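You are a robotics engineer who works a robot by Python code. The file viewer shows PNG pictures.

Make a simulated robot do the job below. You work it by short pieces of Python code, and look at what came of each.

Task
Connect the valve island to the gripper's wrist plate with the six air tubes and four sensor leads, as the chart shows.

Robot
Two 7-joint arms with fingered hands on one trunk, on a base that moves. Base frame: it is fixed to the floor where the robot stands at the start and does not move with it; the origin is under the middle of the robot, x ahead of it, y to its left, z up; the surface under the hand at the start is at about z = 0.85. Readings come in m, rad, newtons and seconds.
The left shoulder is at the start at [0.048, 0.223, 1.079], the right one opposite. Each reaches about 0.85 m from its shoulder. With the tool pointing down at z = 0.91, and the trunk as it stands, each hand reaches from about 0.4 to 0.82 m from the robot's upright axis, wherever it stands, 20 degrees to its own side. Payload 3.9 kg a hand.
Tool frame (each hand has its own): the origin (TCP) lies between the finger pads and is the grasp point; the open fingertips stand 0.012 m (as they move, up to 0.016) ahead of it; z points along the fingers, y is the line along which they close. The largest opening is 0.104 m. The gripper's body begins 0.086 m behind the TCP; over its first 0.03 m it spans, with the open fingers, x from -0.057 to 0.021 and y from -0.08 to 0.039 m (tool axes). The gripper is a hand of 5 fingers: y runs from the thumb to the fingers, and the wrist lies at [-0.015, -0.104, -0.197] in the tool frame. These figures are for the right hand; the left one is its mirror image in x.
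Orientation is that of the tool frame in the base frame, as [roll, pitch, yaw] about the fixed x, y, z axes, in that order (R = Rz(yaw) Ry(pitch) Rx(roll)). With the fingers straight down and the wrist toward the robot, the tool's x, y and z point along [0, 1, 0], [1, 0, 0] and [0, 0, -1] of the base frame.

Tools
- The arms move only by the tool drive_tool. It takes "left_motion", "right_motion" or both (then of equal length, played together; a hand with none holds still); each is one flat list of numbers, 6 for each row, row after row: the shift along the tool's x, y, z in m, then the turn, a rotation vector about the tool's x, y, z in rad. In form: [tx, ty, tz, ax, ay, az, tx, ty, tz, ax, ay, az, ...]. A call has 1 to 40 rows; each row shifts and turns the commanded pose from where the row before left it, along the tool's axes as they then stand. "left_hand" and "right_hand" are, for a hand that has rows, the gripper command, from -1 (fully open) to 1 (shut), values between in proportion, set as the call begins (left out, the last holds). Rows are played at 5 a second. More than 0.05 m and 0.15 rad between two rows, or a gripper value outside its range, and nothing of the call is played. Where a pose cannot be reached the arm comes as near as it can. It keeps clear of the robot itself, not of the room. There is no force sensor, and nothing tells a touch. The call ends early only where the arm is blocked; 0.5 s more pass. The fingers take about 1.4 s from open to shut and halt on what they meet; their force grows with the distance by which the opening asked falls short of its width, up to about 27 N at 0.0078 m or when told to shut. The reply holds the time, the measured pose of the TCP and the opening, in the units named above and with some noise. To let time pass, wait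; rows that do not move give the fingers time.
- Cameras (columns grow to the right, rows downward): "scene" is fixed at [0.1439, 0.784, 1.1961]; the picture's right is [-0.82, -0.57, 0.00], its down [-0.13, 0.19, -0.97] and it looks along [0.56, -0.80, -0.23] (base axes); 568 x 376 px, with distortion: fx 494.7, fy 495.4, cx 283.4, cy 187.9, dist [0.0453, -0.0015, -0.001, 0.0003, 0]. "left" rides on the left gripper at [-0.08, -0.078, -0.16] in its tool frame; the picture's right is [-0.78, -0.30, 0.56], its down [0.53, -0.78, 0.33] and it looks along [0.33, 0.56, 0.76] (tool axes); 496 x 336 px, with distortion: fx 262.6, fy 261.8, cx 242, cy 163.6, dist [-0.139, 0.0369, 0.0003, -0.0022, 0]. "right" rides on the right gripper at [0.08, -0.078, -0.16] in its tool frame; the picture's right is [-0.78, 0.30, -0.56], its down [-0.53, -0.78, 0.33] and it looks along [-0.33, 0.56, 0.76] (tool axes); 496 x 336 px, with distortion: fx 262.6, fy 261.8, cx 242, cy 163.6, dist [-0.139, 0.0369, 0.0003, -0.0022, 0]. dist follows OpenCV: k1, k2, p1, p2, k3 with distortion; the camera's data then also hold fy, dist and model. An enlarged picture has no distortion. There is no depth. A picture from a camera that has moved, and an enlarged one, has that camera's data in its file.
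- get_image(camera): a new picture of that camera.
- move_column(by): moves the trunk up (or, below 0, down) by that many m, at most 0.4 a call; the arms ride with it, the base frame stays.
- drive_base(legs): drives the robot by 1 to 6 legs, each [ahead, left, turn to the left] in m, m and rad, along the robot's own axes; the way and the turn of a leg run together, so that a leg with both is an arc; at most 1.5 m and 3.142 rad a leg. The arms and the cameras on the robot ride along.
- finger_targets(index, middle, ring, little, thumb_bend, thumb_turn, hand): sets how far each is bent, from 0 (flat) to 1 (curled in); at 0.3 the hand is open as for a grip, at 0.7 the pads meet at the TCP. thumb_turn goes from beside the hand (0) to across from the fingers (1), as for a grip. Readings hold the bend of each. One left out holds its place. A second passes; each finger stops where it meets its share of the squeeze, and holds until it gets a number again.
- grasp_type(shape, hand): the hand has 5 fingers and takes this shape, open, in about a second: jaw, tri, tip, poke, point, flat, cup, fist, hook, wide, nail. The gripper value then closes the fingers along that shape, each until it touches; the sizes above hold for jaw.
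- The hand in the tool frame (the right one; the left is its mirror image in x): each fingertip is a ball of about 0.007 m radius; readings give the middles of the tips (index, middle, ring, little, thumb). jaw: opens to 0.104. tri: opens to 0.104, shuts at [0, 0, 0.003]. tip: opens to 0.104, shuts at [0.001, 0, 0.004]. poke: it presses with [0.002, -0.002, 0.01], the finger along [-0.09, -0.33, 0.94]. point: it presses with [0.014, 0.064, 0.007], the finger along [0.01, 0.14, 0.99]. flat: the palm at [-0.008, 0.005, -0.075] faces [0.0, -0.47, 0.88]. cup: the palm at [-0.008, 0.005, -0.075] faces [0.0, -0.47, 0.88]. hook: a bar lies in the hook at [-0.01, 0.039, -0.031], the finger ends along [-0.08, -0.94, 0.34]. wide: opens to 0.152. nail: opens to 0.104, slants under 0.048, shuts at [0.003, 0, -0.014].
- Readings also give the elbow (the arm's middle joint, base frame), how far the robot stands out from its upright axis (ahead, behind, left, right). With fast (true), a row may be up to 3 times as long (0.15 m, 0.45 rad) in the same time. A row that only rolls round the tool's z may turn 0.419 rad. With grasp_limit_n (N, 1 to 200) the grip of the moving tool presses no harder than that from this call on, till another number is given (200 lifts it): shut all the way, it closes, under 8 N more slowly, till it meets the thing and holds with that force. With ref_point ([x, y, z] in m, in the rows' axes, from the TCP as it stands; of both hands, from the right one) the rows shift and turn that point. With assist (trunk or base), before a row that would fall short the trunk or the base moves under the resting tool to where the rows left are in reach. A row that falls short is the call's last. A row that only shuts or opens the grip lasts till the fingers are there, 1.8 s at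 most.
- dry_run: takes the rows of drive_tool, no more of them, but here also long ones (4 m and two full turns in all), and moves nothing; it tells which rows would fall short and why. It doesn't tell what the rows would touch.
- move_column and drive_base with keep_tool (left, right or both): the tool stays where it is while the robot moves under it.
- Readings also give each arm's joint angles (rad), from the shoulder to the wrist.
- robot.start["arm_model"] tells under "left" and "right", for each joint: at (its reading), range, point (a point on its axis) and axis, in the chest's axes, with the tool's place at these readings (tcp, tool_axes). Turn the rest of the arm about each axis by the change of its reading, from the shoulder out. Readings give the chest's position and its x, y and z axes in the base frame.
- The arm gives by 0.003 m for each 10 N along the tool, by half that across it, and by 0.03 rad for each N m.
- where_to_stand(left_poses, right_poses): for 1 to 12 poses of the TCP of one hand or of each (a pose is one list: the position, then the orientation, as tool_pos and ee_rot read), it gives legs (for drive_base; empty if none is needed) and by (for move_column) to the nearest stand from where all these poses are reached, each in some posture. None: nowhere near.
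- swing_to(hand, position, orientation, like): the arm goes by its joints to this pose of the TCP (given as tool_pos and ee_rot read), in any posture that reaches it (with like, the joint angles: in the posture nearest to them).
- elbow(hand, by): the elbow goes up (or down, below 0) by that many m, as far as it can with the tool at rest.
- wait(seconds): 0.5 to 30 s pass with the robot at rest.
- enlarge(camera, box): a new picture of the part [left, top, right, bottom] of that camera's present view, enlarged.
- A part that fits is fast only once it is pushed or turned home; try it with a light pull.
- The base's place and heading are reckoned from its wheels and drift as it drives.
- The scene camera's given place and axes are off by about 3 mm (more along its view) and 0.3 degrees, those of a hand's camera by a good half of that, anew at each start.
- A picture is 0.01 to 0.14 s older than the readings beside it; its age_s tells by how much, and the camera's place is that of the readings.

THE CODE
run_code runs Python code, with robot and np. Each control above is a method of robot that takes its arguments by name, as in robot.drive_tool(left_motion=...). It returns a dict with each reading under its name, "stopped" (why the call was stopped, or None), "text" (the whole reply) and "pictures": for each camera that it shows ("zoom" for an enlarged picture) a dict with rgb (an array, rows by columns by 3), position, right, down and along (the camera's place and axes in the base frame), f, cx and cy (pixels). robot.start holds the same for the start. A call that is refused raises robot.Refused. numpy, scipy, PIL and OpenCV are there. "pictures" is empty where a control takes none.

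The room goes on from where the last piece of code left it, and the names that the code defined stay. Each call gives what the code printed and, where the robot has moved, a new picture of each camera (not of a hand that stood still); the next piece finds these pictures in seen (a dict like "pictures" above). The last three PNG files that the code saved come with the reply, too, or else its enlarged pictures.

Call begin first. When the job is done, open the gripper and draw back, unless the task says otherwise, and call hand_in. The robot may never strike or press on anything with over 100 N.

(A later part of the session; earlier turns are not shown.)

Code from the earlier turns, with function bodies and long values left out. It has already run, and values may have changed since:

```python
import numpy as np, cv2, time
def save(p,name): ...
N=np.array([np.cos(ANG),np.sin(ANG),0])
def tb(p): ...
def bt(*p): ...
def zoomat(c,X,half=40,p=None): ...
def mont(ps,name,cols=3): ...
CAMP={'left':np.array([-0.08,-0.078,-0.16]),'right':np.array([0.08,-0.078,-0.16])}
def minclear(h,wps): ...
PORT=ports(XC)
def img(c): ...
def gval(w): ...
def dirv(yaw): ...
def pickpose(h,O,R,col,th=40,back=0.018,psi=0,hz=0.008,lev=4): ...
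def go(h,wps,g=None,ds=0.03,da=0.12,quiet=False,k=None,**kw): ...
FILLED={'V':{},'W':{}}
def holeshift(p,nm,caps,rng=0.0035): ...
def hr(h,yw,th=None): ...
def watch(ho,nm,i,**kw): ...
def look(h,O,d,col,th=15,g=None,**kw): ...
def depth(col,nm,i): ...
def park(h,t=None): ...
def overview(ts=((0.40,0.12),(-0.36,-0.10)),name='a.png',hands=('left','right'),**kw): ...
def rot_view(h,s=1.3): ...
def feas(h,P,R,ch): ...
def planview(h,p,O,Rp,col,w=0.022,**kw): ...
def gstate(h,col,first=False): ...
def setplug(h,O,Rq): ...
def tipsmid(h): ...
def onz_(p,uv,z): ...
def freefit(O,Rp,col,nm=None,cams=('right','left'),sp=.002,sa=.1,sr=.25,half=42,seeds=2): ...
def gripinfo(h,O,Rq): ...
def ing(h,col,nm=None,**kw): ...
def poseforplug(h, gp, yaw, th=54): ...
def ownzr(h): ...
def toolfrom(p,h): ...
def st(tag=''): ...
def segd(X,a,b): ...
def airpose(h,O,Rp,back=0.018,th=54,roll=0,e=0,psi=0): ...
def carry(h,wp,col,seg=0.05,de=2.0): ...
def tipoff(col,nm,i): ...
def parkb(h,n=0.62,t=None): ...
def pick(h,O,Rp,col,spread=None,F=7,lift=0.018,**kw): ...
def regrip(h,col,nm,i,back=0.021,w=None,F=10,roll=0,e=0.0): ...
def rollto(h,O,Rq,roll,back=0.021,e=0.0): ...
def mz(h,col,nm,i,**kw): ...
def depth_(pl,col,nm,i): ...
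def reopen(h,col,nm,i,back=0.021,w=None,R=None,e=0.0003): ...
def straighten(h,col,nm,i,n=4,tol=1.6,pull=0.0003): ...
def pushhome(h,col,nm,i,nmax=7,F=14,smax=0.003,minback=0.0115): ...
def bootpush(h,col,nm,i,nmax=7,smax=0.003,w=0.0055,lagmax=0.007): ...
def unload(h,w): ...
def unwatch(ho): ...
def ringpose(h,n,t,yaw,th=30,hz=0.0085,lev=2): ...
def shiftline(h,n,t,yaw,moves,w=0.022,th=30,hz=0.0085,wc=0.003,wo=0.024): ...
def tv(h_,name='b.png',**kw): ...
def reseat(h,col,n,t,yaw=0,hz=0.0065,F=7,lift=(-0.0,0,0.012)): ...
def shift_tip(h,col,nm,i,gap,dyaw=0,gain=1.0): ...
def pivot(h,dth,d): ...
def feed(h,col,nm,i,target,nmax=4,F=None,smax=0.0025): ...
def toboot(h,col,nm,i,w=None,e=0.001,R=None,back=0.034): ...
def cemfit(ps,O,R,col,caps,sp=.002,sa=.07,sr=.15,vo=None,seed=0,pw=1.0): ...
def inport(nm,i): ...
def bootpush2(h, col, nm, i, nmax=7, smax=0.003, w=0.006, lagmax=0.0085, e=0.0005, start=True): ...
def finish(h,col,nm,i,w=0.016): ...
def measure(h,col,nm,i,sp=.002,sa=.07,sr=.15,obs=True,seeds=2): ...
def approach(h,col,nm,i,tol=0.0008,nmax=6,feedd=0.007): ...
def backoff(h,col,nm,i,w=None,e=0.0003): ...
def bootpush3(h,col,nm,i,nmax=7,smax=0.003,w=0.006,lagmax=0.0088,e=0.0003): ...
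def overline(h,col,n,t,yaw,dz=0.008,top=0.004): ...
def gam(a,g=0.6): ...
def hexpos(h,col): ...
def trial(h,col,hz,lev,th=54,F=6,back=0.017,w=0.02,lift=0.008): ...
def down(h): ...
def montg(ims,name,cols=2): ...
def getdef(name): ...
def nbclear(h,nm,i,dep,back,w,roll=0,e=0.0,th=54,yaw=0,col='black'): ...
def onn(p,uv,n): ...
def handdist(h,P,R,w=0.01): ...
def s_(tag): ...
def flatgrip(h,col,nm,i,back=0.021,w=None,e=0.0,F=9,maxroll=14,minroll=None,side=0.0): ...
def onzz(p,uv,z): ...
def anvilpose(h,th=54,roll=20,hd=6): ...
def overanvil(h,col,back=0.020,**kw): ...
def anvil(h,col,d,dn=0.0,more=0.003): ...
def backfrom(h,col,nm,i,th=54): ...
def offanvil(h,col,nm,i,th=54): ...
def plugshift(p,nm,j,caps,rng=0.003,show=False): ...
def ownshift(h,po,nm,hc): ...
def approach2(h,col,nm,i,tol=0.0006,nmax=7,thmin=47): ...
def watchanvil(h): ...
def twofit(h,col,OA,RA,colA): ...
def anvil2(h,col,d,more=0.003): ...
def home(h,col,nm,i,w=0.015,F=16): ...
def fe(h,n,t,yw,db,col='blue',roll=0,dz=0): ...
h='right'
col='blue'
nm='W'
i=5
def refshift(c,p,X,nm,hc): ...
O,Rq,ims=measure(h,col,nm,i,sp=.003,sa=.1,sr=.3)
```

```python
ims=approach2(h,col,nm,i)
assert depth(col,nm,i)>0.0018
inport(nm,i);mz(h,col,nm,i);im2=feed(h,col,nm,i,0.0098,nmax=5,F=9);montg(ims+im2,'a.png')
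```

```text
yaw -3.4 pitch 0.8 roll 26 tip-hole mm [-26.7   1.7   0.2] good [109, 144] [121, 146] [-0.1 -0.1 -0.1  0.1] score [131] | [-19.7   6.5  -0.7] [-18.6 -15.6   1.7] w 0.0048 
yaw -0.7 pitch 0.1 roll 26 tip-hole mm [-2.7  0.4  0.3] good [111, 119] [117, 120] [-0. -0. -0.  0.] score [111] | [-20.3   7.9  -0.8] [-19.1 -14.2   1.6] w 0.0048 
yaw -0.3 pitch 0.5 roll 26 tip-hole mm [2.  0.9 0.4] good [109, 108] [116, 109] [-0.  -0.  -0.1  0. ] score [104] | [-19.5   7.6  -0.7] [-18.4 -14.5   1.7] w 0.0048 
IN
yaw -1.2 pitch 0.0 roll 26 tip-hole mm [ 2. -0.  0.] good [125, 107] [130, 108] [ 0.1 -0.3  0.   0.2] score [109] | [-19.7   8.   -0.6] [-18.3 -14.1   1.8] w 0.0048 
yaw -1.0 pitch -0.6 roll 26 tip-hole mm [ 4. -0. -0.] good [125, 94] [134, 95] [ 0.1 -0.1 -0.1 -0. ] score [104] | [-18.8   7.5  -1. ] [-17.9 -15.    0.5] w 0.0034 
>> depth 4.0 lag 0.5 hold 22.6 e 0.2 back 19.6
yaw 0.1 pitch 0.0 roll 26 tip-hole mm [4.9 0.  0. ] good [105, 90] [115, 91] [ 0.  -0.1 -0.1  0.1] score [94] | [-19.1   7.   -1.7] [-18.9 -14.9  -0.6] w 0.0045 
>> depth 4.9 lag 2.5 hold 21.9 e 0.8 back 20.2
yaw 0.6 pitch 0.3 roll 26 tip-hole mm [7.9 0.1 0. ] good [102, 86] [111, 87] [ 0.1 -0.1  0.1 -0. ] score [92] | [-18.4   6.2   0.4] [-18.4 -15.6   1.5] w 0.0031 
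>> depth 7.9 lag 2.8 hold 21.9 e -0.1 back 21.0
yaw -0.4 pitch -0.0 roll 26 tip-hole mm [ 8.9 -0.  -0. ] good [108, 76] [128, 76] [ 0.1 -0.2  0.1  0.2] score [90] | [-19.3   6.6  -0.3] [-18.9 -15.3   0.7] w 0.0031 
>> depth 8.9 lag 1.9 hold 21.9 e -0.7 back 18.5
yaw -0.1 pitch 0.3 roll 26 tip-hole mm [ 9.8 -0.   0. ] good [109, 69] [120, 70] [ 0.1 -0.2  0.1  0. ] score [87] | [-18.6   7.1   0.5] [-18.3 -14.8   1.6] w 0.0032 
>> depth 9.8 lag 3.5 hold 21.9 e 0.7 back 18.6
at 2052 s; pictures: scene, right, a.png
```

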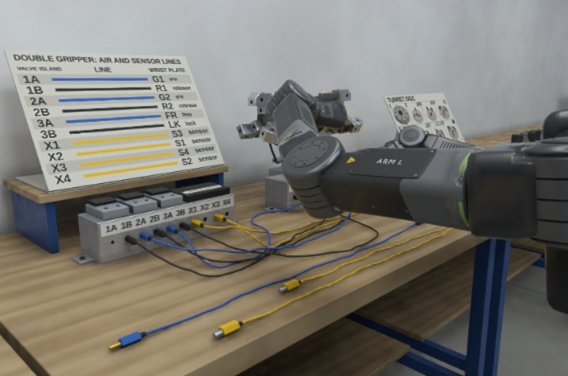

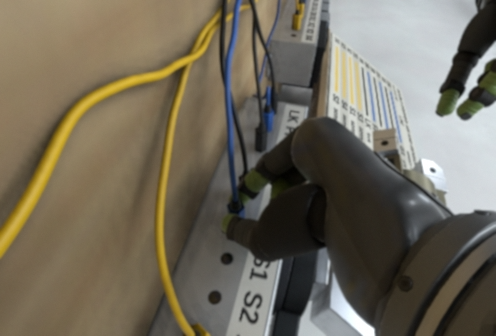

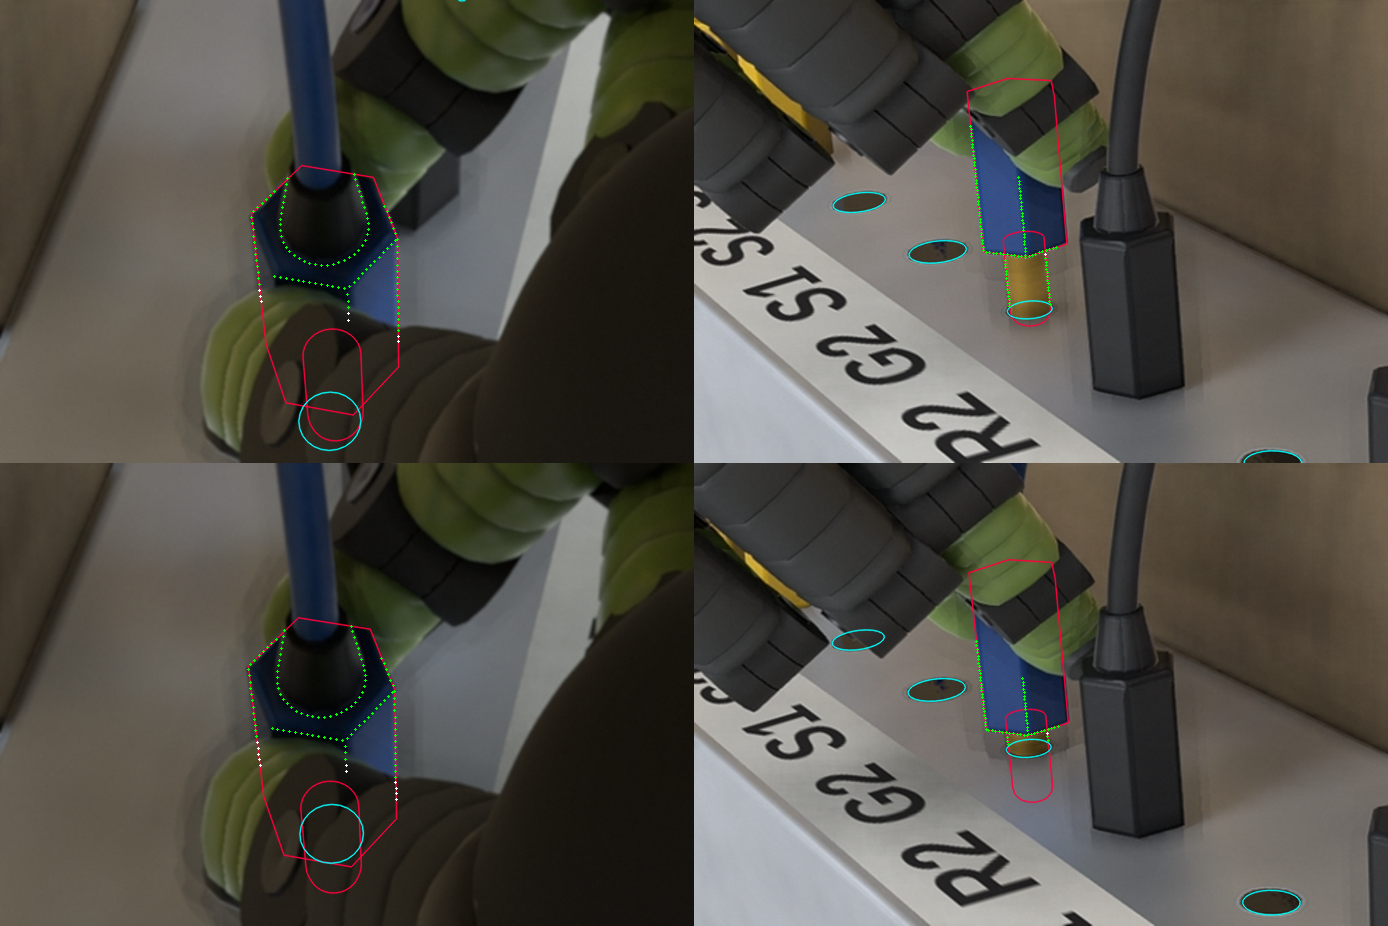

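```python
if home(h,col,nm,i): unwatch('left');park('right');ps=overview(name='b.png')
```

```text
right at [ 0.8226 -0.2436  0.8903] err mm [ 4.3  0.3 -0.1] deg [ 0.  -0.4 -0.1] w 0.0033
yaw 1.5 pitch 0.6 roll 16 tip-hole mm [11.5  0.3  0.1] good [122, 102] [141, 103] [ 0.1  0.   0.  -0.1] score [99] | [-18.8   5.3  -2.4] [-16.9 -14.7   3.1] w 0.0033 
>> remaining 4.2 lag 4.3 hold 20.8 e 1.4 back 18.7
right at [ 0.8261 -0.2422  0.8889] err mm [ 3.8 -0.8  1.5] deg [ 0.  -0.4 -0.2] w 0.0034
yaw 0.2 pitch 1.5 roll 23 tip-hole mm [14.3  0.1  0.3] good [111, 74] [123, 75] [-0.  -0.2  0.2  0. ] score [89] | [-17.7   6.4  -1.2] [-15.6 -14.2   1. ] w 0.0034 
>> remaining 1.4 lag 3.8 hold 20.8 e -1.3 back 18.2
right at [ 0.8275 -0.242   0.8903] err mm [ 4.7 -1.2  0.7] deg [-0.1 -0.3 -0.3] w 0.0034
yaw 0.1 pitch 1.6 roll 24 tip-hole mm [15.2  0.   0.4] good [109, 64] [119, 65] [-0.  -0.2  0.2  0.2] score [82] | [-18.2   6.6  -1.6] [-15.9 -13.4   0.8] w 0.0034 
>> remaining 0.5 lag 4.7 hold 20.3 e 0.2 back 17.5
right at [ 0.8279 -0.2421  0.8906] err mm [ 5.6 -1.   0.4] deg [-0.  -0.5 -0.4] w 0.0036
right (array([-1. ,  1.9]), [3, 6, 7])
left (array([-2.2, -1. ]), [3, 6, 7])
W 5 O [ 0.8476 -0.2374  0.8868] yaw 0.3 pitch 0.2 roll 24 front-face mm [-0.1  0.1  0. ] [179, 178] [192, 191] [-0.  0.  0. -0.]
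{'V': {6: 'yellow', 4: 'blue', 8: 'yellow', 3: 'black', 5: 'black', 1: 'black', 2: 'blue'}, 'W': {1: 'blue', 9: 'yellow', 8: 'yellow', 4: 'black', 2: 'black', 0: 'black', 5: 'blue'}}
at 2081 s; pictures: scene, right, left, c.png, a.png, b.png
```

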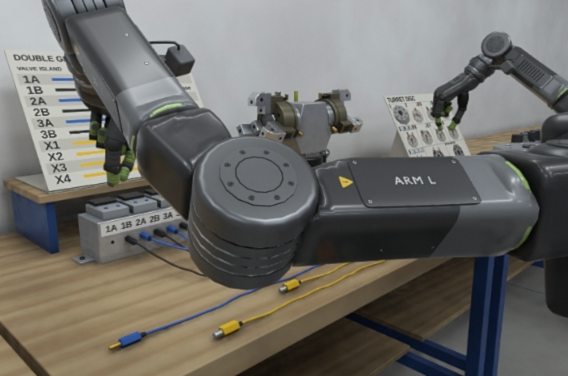

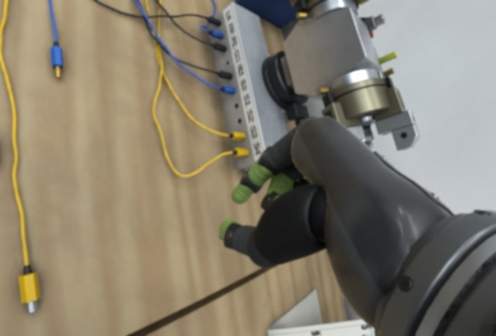

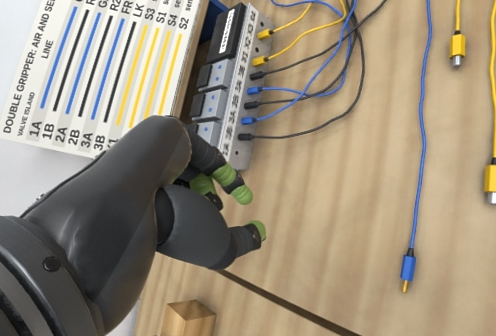

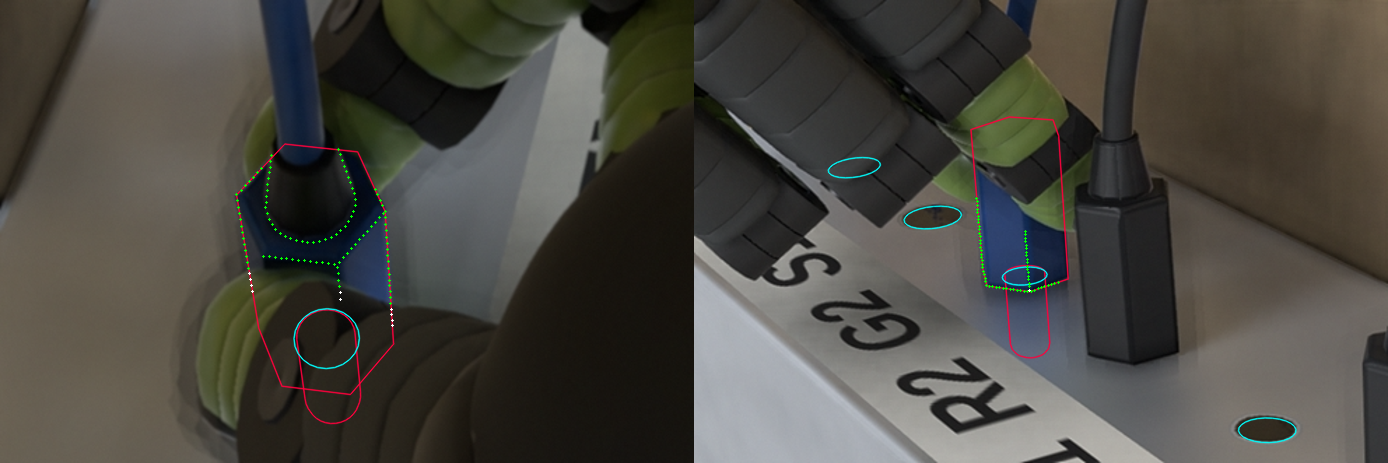

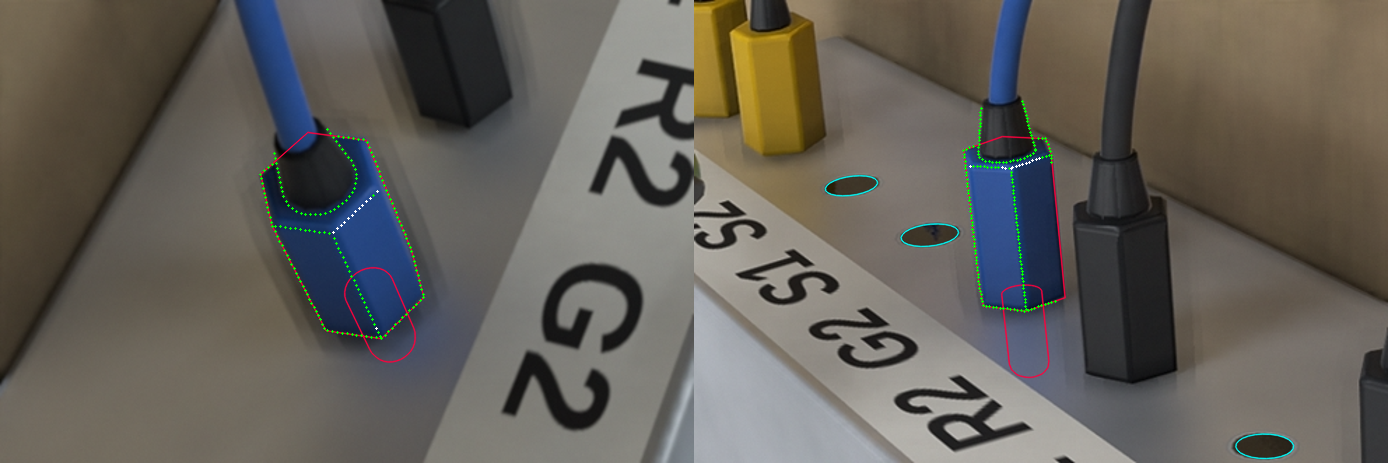

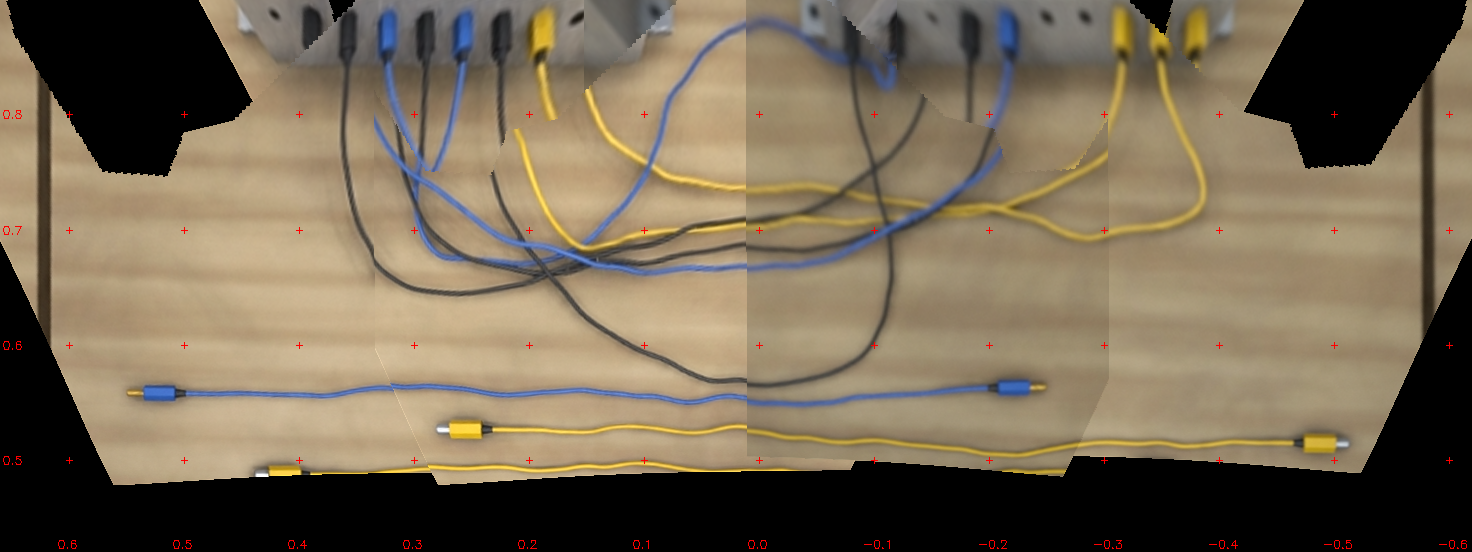

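```python
h='right';col='blue';nm='W';i=3
watchanvil(h)
O,Rp,im,p=look(h,bt(0.564,-0.234,0.855),dirv(-89),col,g=gval(0.022),ya=12)
p2=zoomat(h,O-0.013*Rp[:,0],80)
mont([im,planview(h,p2,O,Rp,col,w=0.021,th=54,hz=0.0045,lev=1.5)],'b.png')
P,R=pickpose(h,O,Rp,col,th=54,hz=0.0045,lev=1.5,back=0.019);print(feas(h,P,R,None),minclear(h,[(P,R)]),tb(P+R@CAMP[h]))
s=pick(h,O,Rp,col,w=0.021,back=0.0195,hz=0.0048,lev=1.5,th=54,psi=3,lift=0.012,F=6)
carry(h,[(bt(0.595,-0.20,0.91),hr(h,-72)),(bt(0.68,-0.17,0.94),hr(h,-46)),(bt(0.76,-0.12,0.945),hr(h,-22))],col,seg=0.05,de=1.8)
```

```text
observer [0.7409 0.1727 1.1295]
O [ 0.5659 -0.2338  0.855 ] yaw -89.2 pitch 0.0 roll 0 [95] 95 0.03 moved 0.2
(np.float64(0.22), -2.3, np.float64(-1.8)) [('table', (-0.006, 5)), ('plate', (0.239, 2)), ('fix2', (0.255, 4))] [ 0.4846 -0.0349  0.8841]
clear [('W4b', (196.2, 3)), ('W2b', (196.3, 3))] cam [ 0.4753 -0.0389  0.8844]
right at [ 0.5663 -0.2095  0.8577] err mm [-0.4 -1.5 -1.5] deg [ 0.1  0.3 -0.4] w 0.0211
[ 0.5834 -0.2112  0.8561] [ 0.549  -0.2142  0.8571] [1.888, 0.506, -2.119, 2.108, 0.707, -1.911, 1.244]
open: e 1.2 flat -29 pitch 0 yaw -3
closed: e 1.6 flat -26 pitch 1 yaw -6
hold 0.0218
lifted: e 2.3 flat 18 pitch -1 yaw -5
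[ 0.58  -0.206  0.889] e 2.3 flat 13 pitch 0 yaw -5 q6 -1.833
[ 0.595 -0.2    0.91 ] e 2.3 flat 14 pitch 0 yaw -3 q6 -1.716
[ 0.637 -0.185  0.925] e 2.4 flat 15 pitch 0 yaw -4 q6 -1.452
[ 0.68 -0.17  0.94] e 2.4 flat 17 pitch 0 yaw -4 q6 -1.134
[ 0.72  -0.145  0.942] e 2.4 flat 16 pitch 0 yaw -3 q6 -0.836
[ 0.76  -0.12   0.945] e 2.4 flat 15 pitch 0 yaw -3 q6 -0.761
at 2110 s; pictures: scene, right, left, b.png, a.png, c.png
```

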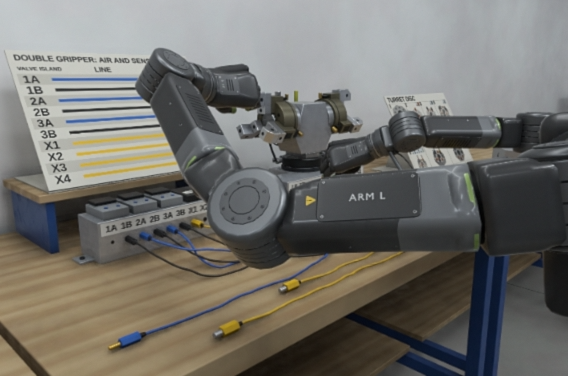

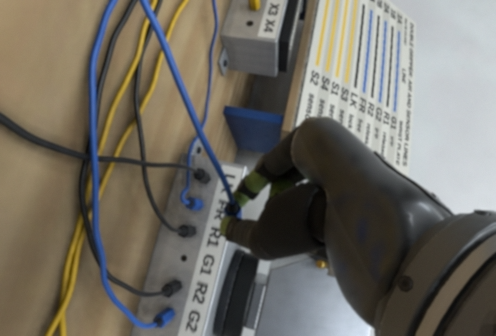

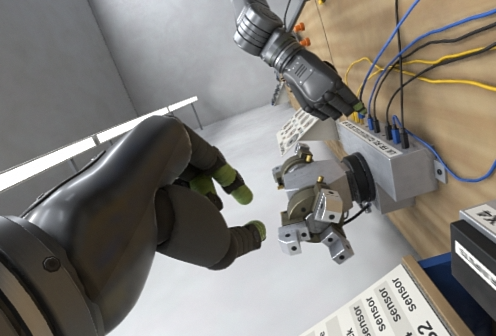

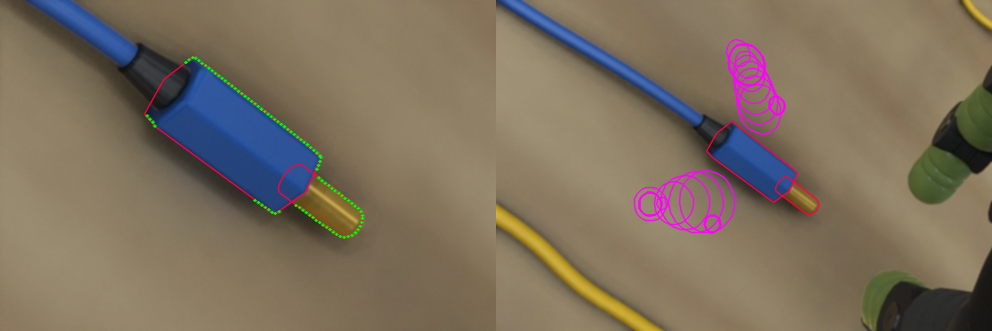

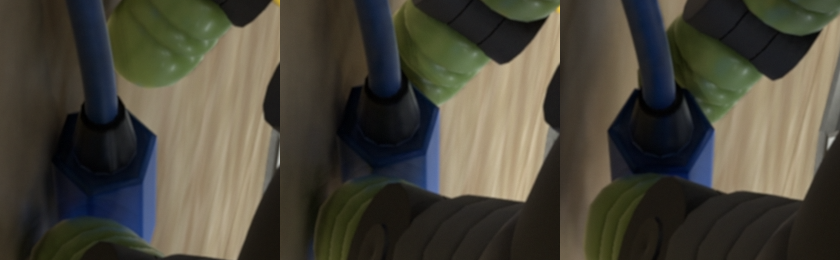

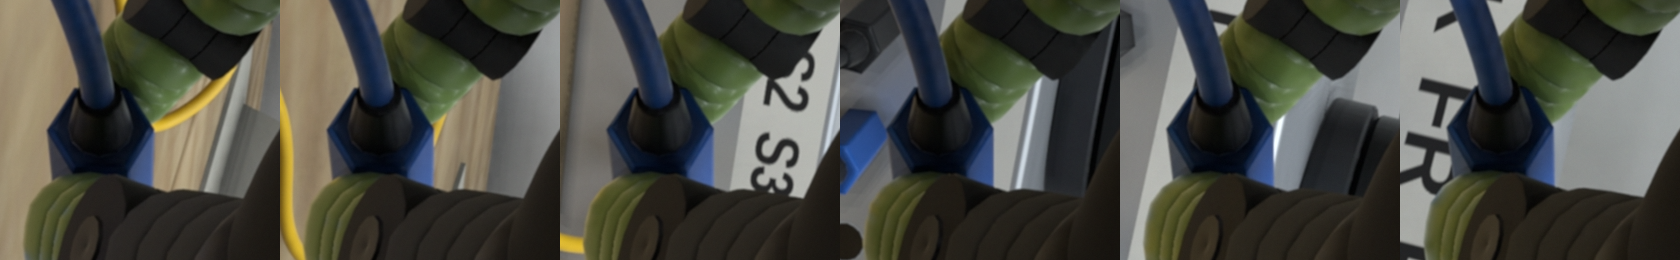

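```python
d,ims=overanvil(h,col,th=54,roll=16,hd=8);montg(ims,'b.png')
```

```text
hands 0.17752219020841034
[ 0.76  -0.12   0.945] e 2.4 flat 16 pitch 0 yaw -2 q6 -0.908
[ 0.775 -0.103  0.95 ] e 2.4 flat 15 pitch 1 yaw -3 q6 -0.922
[ 0.79  -0.086  0.955] e 2.3 flat 16 pitch 1 yaw -3 q6 -0.979
right [-4.6  3.8] ['p1']
left [-2.3 -0.3] ['p0', 'p1']
O [ 0.87   -0.0643  0.9475] yaw -4.7 pitch -3.5 roll -1 [134, 57] [159, 66] [ 0.1 -0.   0.  -0.1] [90, 90]
grip: e -1.6 mm, off-flats 12 deg, back 15.8/17.9, sep 22.8
to anvil [ -1.   -5.2 -13.8] back 16.9
at 2116 s; pictures: scene, right, c.png, b.png
```

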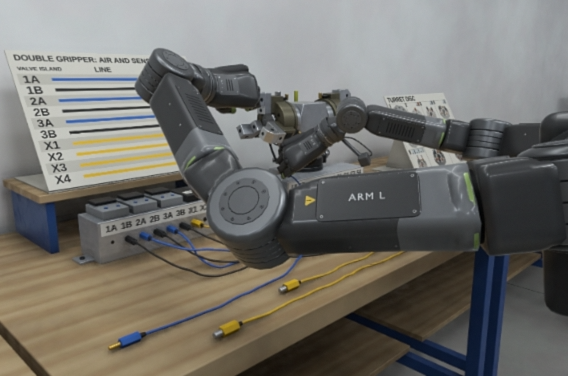

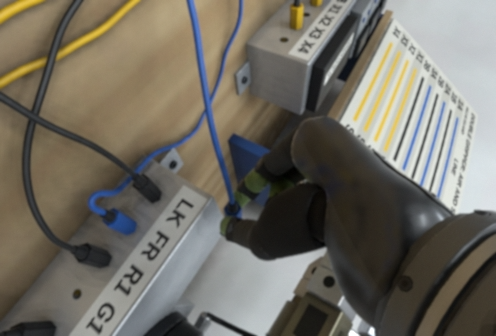

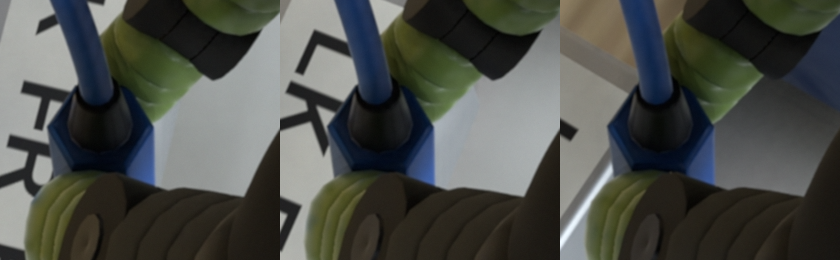

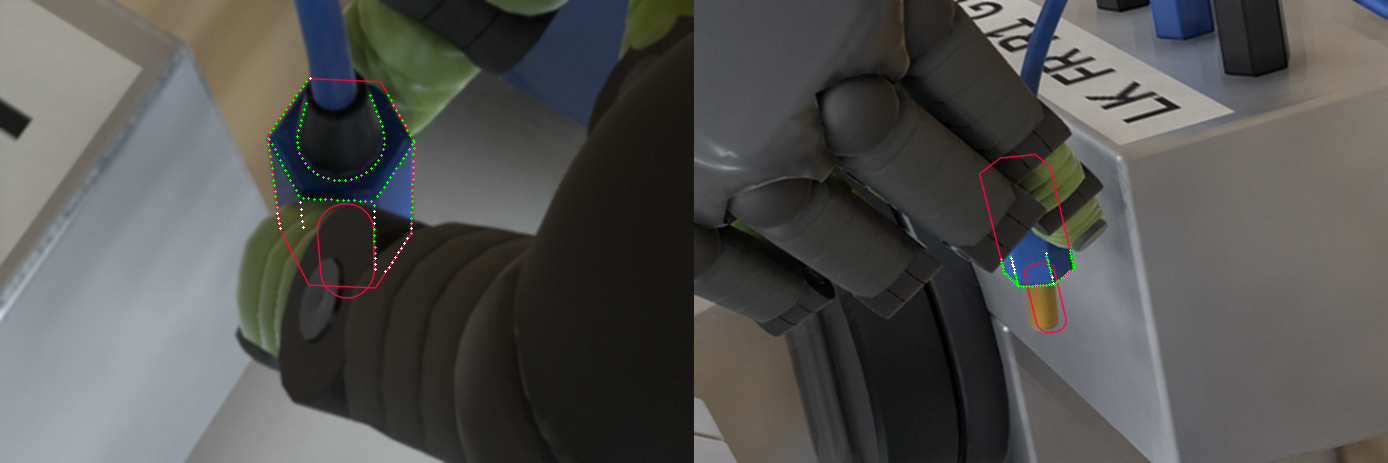

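```python
O,Rq=anvil(h,col,(0.0,-0.0036,-0.0132),dn=0.0,more=0.003)
offanvil(h,col,nm,i,54)
watch('left',nm,i,az=62)
go(h,[(bt(0.783,-0.179,0.890),hr(h,0,54))],ds=0.008,da=0.05,k=0,quiet=True)
O,Rq,ims=measure(h,col,nm,i,sp=.003,sa=.1,sr=.3);gripinfo(h,O,Rq);montg(ims,'a.png');save(gam(rot_view(h),0.8),'b.png')
```

```text
near e 2.7 flat 16 pitch -3 yaw 6 hold 22.8 [ 1.   0.5 -0.1]
touch e 2.2 flat 16 pitch -2 yaw 5 hold 21.7 [-0.6 -0.9 -1.1]
eased e 1.5 flat 13 pitch -2 yaw 4 hold 21.4 [ 1.  -1.5 -1.7]
down e 0.4 flat 14 pitch -3 yaw 7 hold 22.8 [ 1.6  0.1 -1.7]
right [-2.3  3.3] ['p0', 'p1']
left [-0.9 -0.5] ['p0', 'p1']
O [ 0.871  -0.0687  0.935 ] yaw -5.2 pitch -1.2 roll 1 [107, 74] [133, 88] [-0.  -0.  -0.   0.1] [83, 83]
grip: e -1.9 mm, off-flats 7 deg, back 20.1/19.2, sep 22.8
up [1.2 6.  0.3 3.5] 0.021208724619835112
[ 0.785 -0.09   0.954] e 0.8 flat 9 pitch 1 yaw 1 q6 -0.881
[ 0.776 -0.134  0.939] e 0.8 flat 6 pitch 1 yaw -0 q6 -0.773
[ 0.768 -0.178  0.925] e 0.8 flat 8 pitch 1 yaw -1 q6 -0.682
[ 0.768 -0.177  0.892] e 0.6 flat 9 pitch 2 yaw -1 q6 -0.634
own holes [-0.7  3.4][4] [-0.8  3.9][5] | obs holes [-1.8 -0.4] [3, 6, 7]
O [ 0.8071 -0.1765  0.8865] yaw -4.8 pitch 1.5 roll 25 tip-hole mm [-24.8  -0.3   0.2] good [112, 142] [128, 143] [-0.1 -0.1 -0.1  0.1] score [128, 124] spread 0.0
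tips in plug [-19.1   6.9  -0.1] [-19.  -15.3   1.8] w 0.0
grip: e -0.2 mm, off-flats -0 deg, back 20.2/20.2, sep 22.2
at 2135 s; pictures: scene, right, left, c.png, a.png, b.png
```

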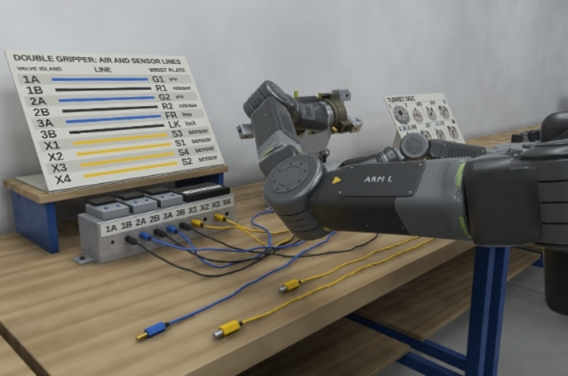

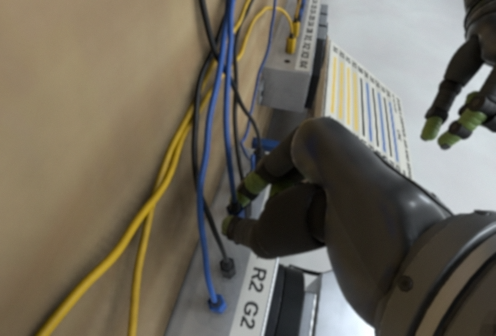

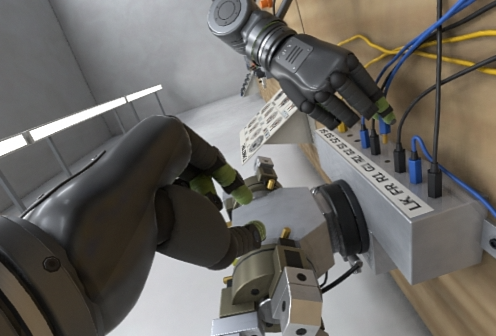

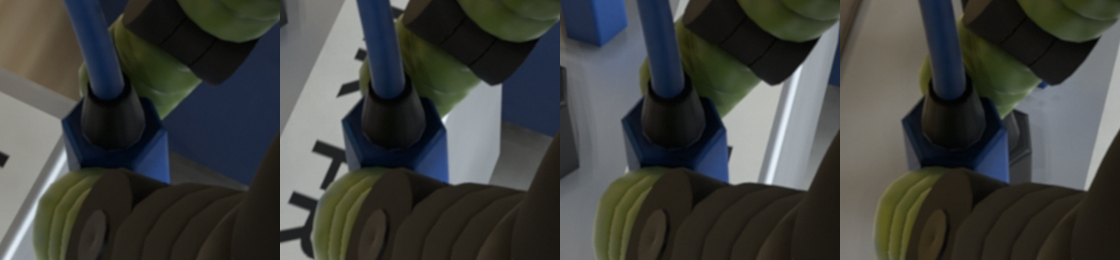

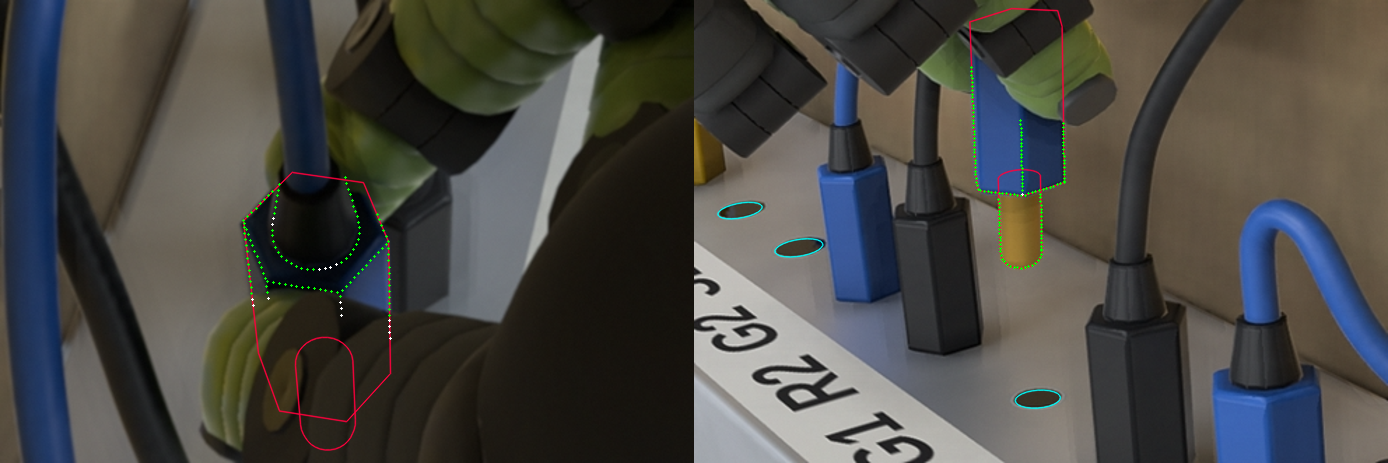

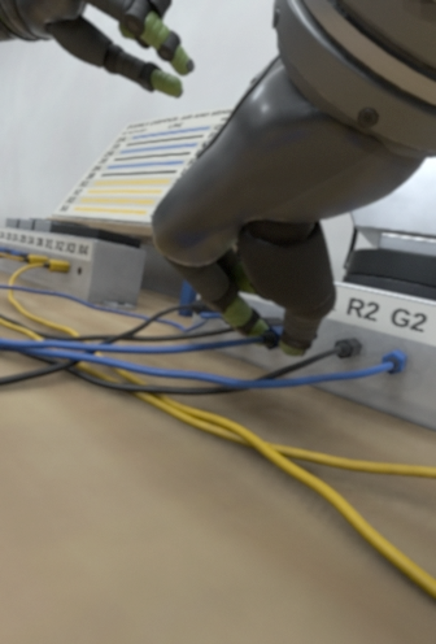

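```python
ims=approach2(h,col,nm,i)
assert depth(col,nm,i)>0.0018
inport(nm,i);mz(h,col,nm,i);im2=feed(h,col,nm,i,0.0098,nmax=5,F=9);montg(ims+im2,'a.png')
```

```text
yaw -4.9 pitch 1.5 roll 25 tip-hole mm [-24.8  -0.4   0.2] good [112, 143] [128, 144] [-0.1 -0.1 -0.1  0.1] score [131] | [-19.1   6.9  -0.1] [-19.1 -15.3   1.8] w 0.0 
yaw -0.6 pitch 0.0 roll 24 tip-hole mm [-2.9  0.  -0.4] good [114, 124] [127, 125] [-0. -0. -0.  0.] score [117] | [-19.4   7.9   0.1] [-19.2 -14.3   2.2] w 0.0 
yaw -0.4 pitch 0.6 roll 21 tip-hole mm [ 2.  -0.1  0. ] good [117, 107] [121, 107] [ 0. -0.  0.  0.] score [107] | [-19.6   7.7   0. ] [-19.5 -14.4   2.2] w 0.0 
IN
yaw -0.2 pitch 0.6 roll 20 tip-hole mm [ 2. -0.  0.] good [117, 107] [120, 107] [ 0.1 -0.1  0.   0. ] score [106] | [-19.6   7.8   0. ] [-19.6 -14.4   2.2] w 0.0 
yaw -0.4 pitch -0.2 roll 21 tip-hole mm [ 3.9 -0.  -0. ] good [116, 103] [126, 103] [ 0.1 -0.   0.1 -0.1] score [103] | [-20.1   8.2   1.2] [-18.5 -13.9   3.7] w 0.0008 
>> depth 3.9 lag 1.2 hold 22.2 e 0.5 back 21.2
yaw -1.2 pitch -0.2 roll 22 tip-hole mm [ 4.8 -0.1 -0. ] good [119, 87] [132, 89] [ 0.1 -0.1  0.1  0.1] score [98] | [-20.5   6.9   0.1] [-19.2 -14.8   1.4] w 0.0014 
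>> depth 4.8 lag 0.6 hold 21.8 e 0.8 back 19.3
yaw -0.5 pitch 0.1 roll 22 tip-hole mm [ 5.9 -0.   0. ] good [121, 85] [140, 87] [-0.  -0.2  0.2  0.1] score [99] | [-20.9   7.7  -0.3] [-20.4 -14.7   2.6] w 0.0001 
>> depth 5.9 lag 1.4 hold 22.5 e 0.9 back 19.4
yaw -0.2 pitch 1.2 roll 22 tip-hole mm [ 9.  -0.   0.1] good [118, 78] [136, 79] [-0.1 -0.2  0.2  0. ] score [94] | [-20.2   7.6  -1.1] [-19.6 -14.7   1.8] w 0.0001 
>> depth 9.0 lag 1.5 hold 22.5 e 1.5 back 20.1
yaw -0.8 pitch -0.3 roll 23 tip-hole mm [ 9.9 -0.1 -0. ] good [121, 74] [137, 75] [ 0.1 -0.2  0.3  0.1] score [94] | [-20.    7.5   0.3] [-19.3 -14.8   3.2] w 0.0001 
>> depth 10.0 lag 2.6 hold 22.5 e 0.6 back 19.6
at 2142 s; pictures: scene, right, a.png
```

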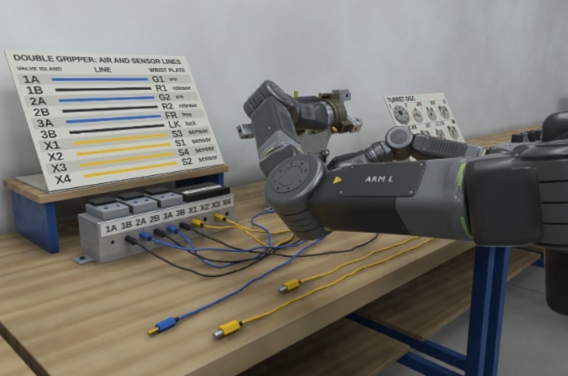

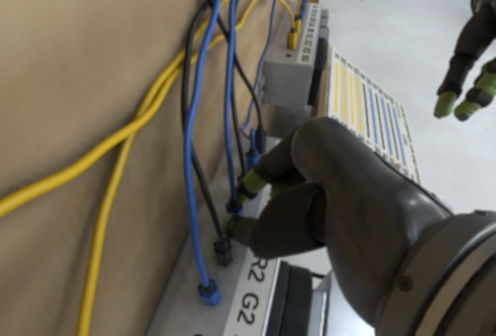

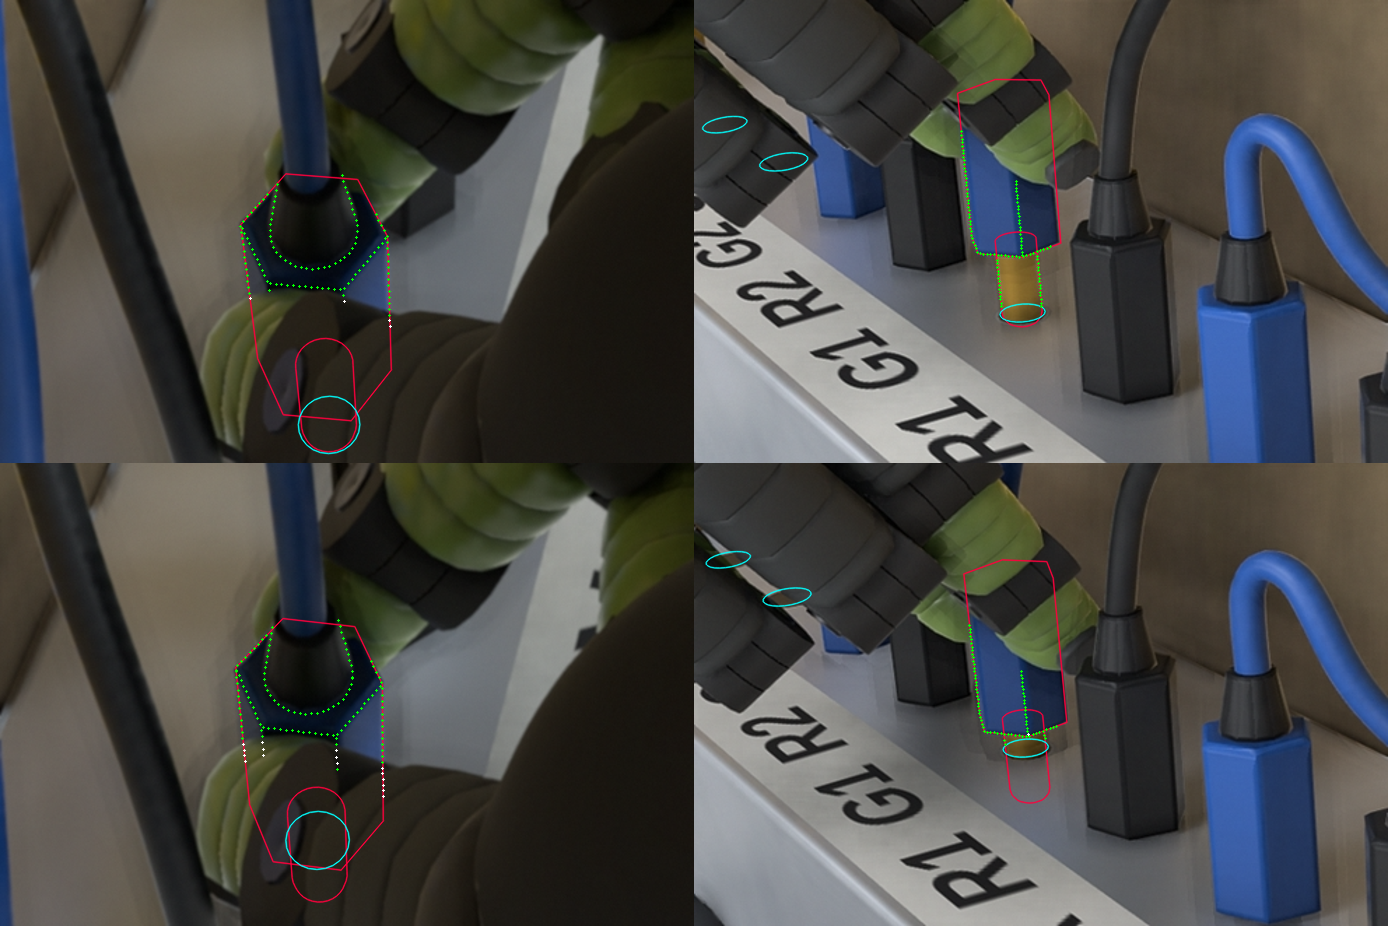

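```python
if home(h,col,nm,i): unwatch('left');park('right');ps=overview(name='b.png')
```

```text
right at [ 0.8213 -0.1829  0.8904] err mm [ 4.  -1.1  0.9] deg [ 0.2 -0.4 -0.2] w 0.0001
yaw -0.4 pitch 0.8 roll 24 tip-hole mm [10.8 -0.1  0.1] good [120, 71] [134, 72] [-0.1 -0.2  0.1  0.1] score [92] | [-19.4   7.4  -0.1] [-18.4 -13.1   2.7] w 0.0001 
>> remaining 4.9 lag 4.0 hold 20.7 e 0.5 back 18.7
right at [ 0.8241 -0.1834  0.891 ] err mm [ 4.2 -1.1  0.6] deg [ 0.2 -0.6 -0.2] w 0.0001
yaw 0.1 pitch 0.6 roll 24 tip-hole mm [14.5  0.   0.1] good [106, 59] [117, 60] [-0.1 -0.1  0.1 -0. ] score [79] | [-16.3   7.7   0.6] [-17.4 -12.7   1.3] w 0.0001 
>> remaining 1.2 lag 4.2 hold 20.5 e 1.1 back 18.5
right at [ 0.8249 -0.1825  0.891 ] err mm [ 5.6 -2.1  0.8] deg [ 0.3 -0.5 -0.2] w 0.0001
yaw 0.1 pitch 0.1 roll 24 tip-hole mm [15.8  0.   0. ] good [118, 61] [125, 61] [-0.  -0.1  0.3  0. ] score [84] | [-16.7   7.3   0.1] [-17.8 -13.2   0.8] w 0.0001 
>> remaining -0.1 lag 5.6 hold 20.5 e 0.9 back 19.1
right at [ 0.8252 -0.1823  0.8911] err mm [ 6.4 -2.3  0.7] deg [ 0.2 -0.6 -0.4] w 0.0001
right None
left (array([-0.2, -1.4]), [6, 7])
W 3 O [ 0.8482 -0.1787  0.8866] yaw 0.3 pitch 0.1 roll 25 front-face mm [ 0.6 -1.3 -0.2] [183, 182] [194, 192] [-0.   1.7  0.  -0. ]
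{'V': {6: 'yellow', 4: 'blue', 8: 'yellow', 3: 'black', 5: 'black', 1: 'black', 2: 'blue'}, 'W': {1: 'blue', 9: 'yellow', 8: 'yellow', 4: 'black', 2: 'black', 0: 'black', 5: 'blue', 3: 'blue'}}
at 2170 s; pictures: scene, right, left, c.png, a.png, b.png
```

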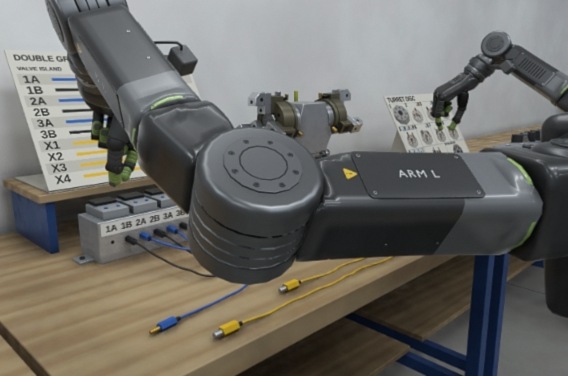

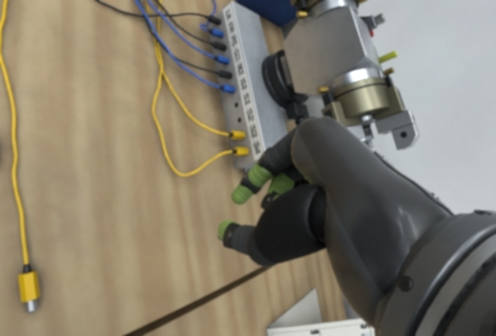

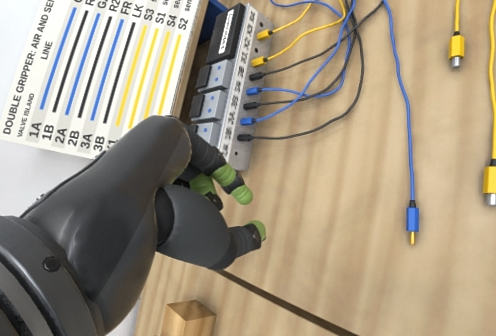

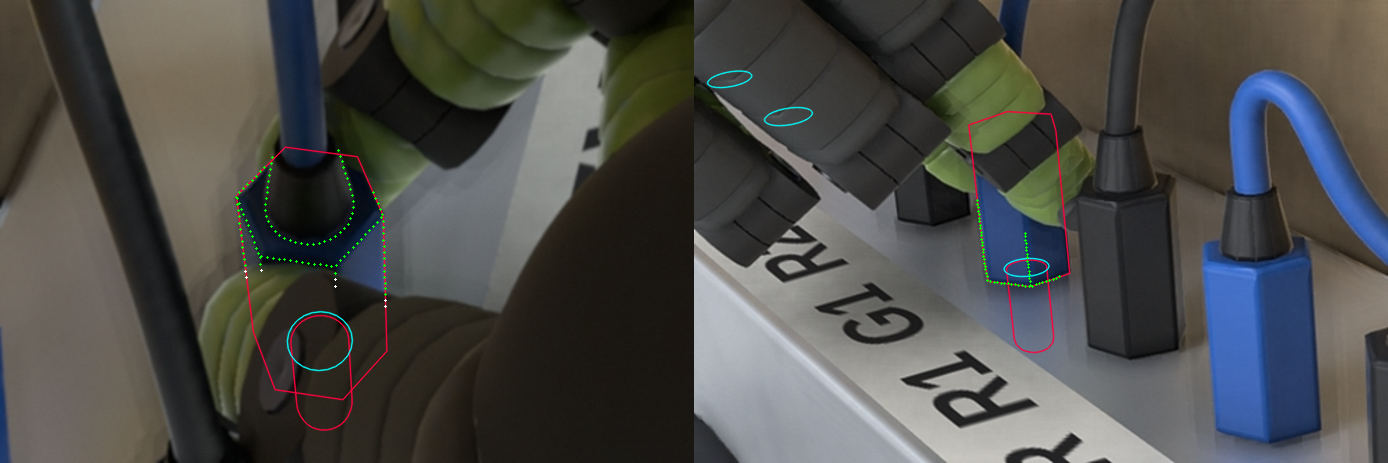

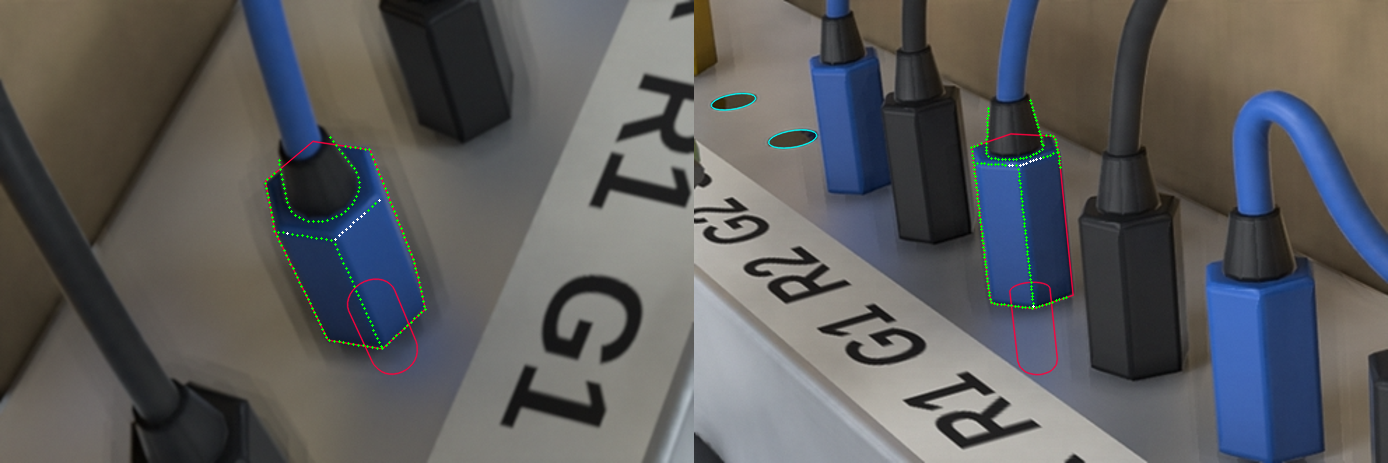

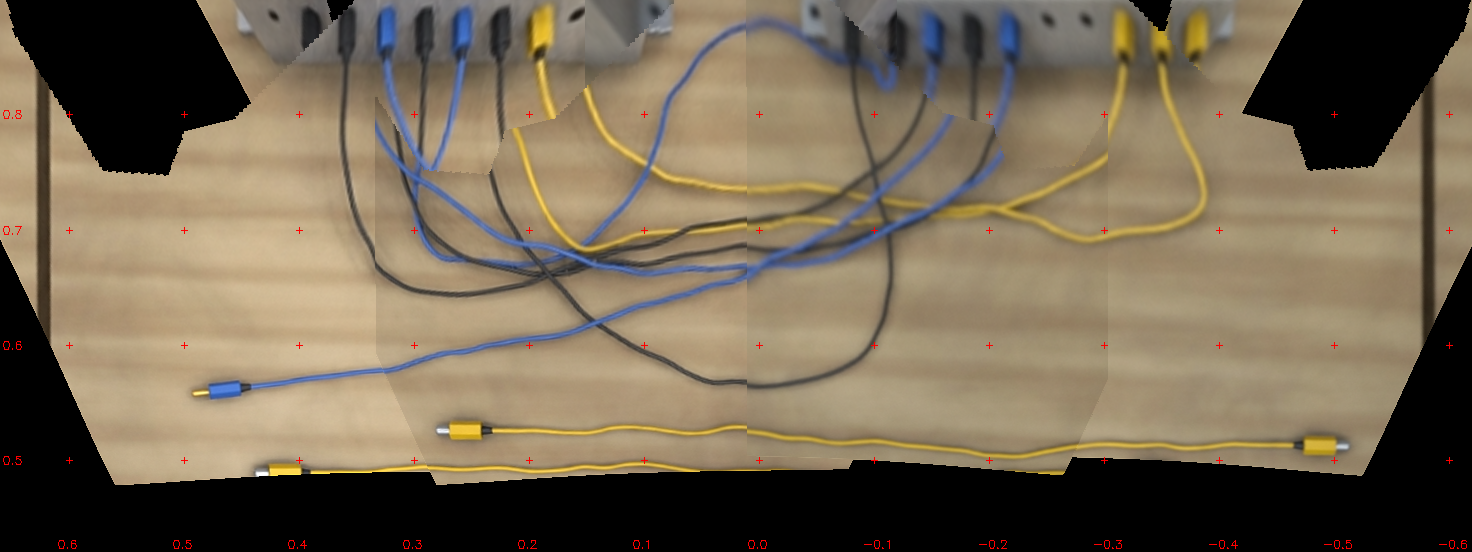

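```python
h='left';col='blue';nm='V';i=0
watchanvil(h)
O,Rp,im,p=look(h,bt(0.559,0.478,0.855),dirv(96),col,g=gval(0.022),ya=12)
p2=zoomat(h,O-0.013*Rp[:,0],80)
mont([im,planview(h,p2,O,Rp,col,w=0.021,th=54,hz=0.0045,lev=1.5)],'b.png')
P,R=pickpose(h,O,Rp,col,th=54,hz=0.0045,lev=1.5,back=0.019);print(feas(h,P,R,None),minclear(h,[(P,R)]),tb(P+R@CAMP[h]))
```

```text
observer [ 0.7512 -0.1181  1.1434]
O [0.5582 0.4779 0.855 ] yaw 96.9 pitch 0.0 roll 0 [127] 124 0.03 moved 0.4
(np.float64(0.27), -2.3, np.float64(-1.7)) [('table', (-0.006, 5)), ('valve', (0.234, 4)), ('valve2', (0.239, 4))] [0.5052 0.2731 0.883 ]
at 2179 s; pictures: scene, right, left, b.png
```

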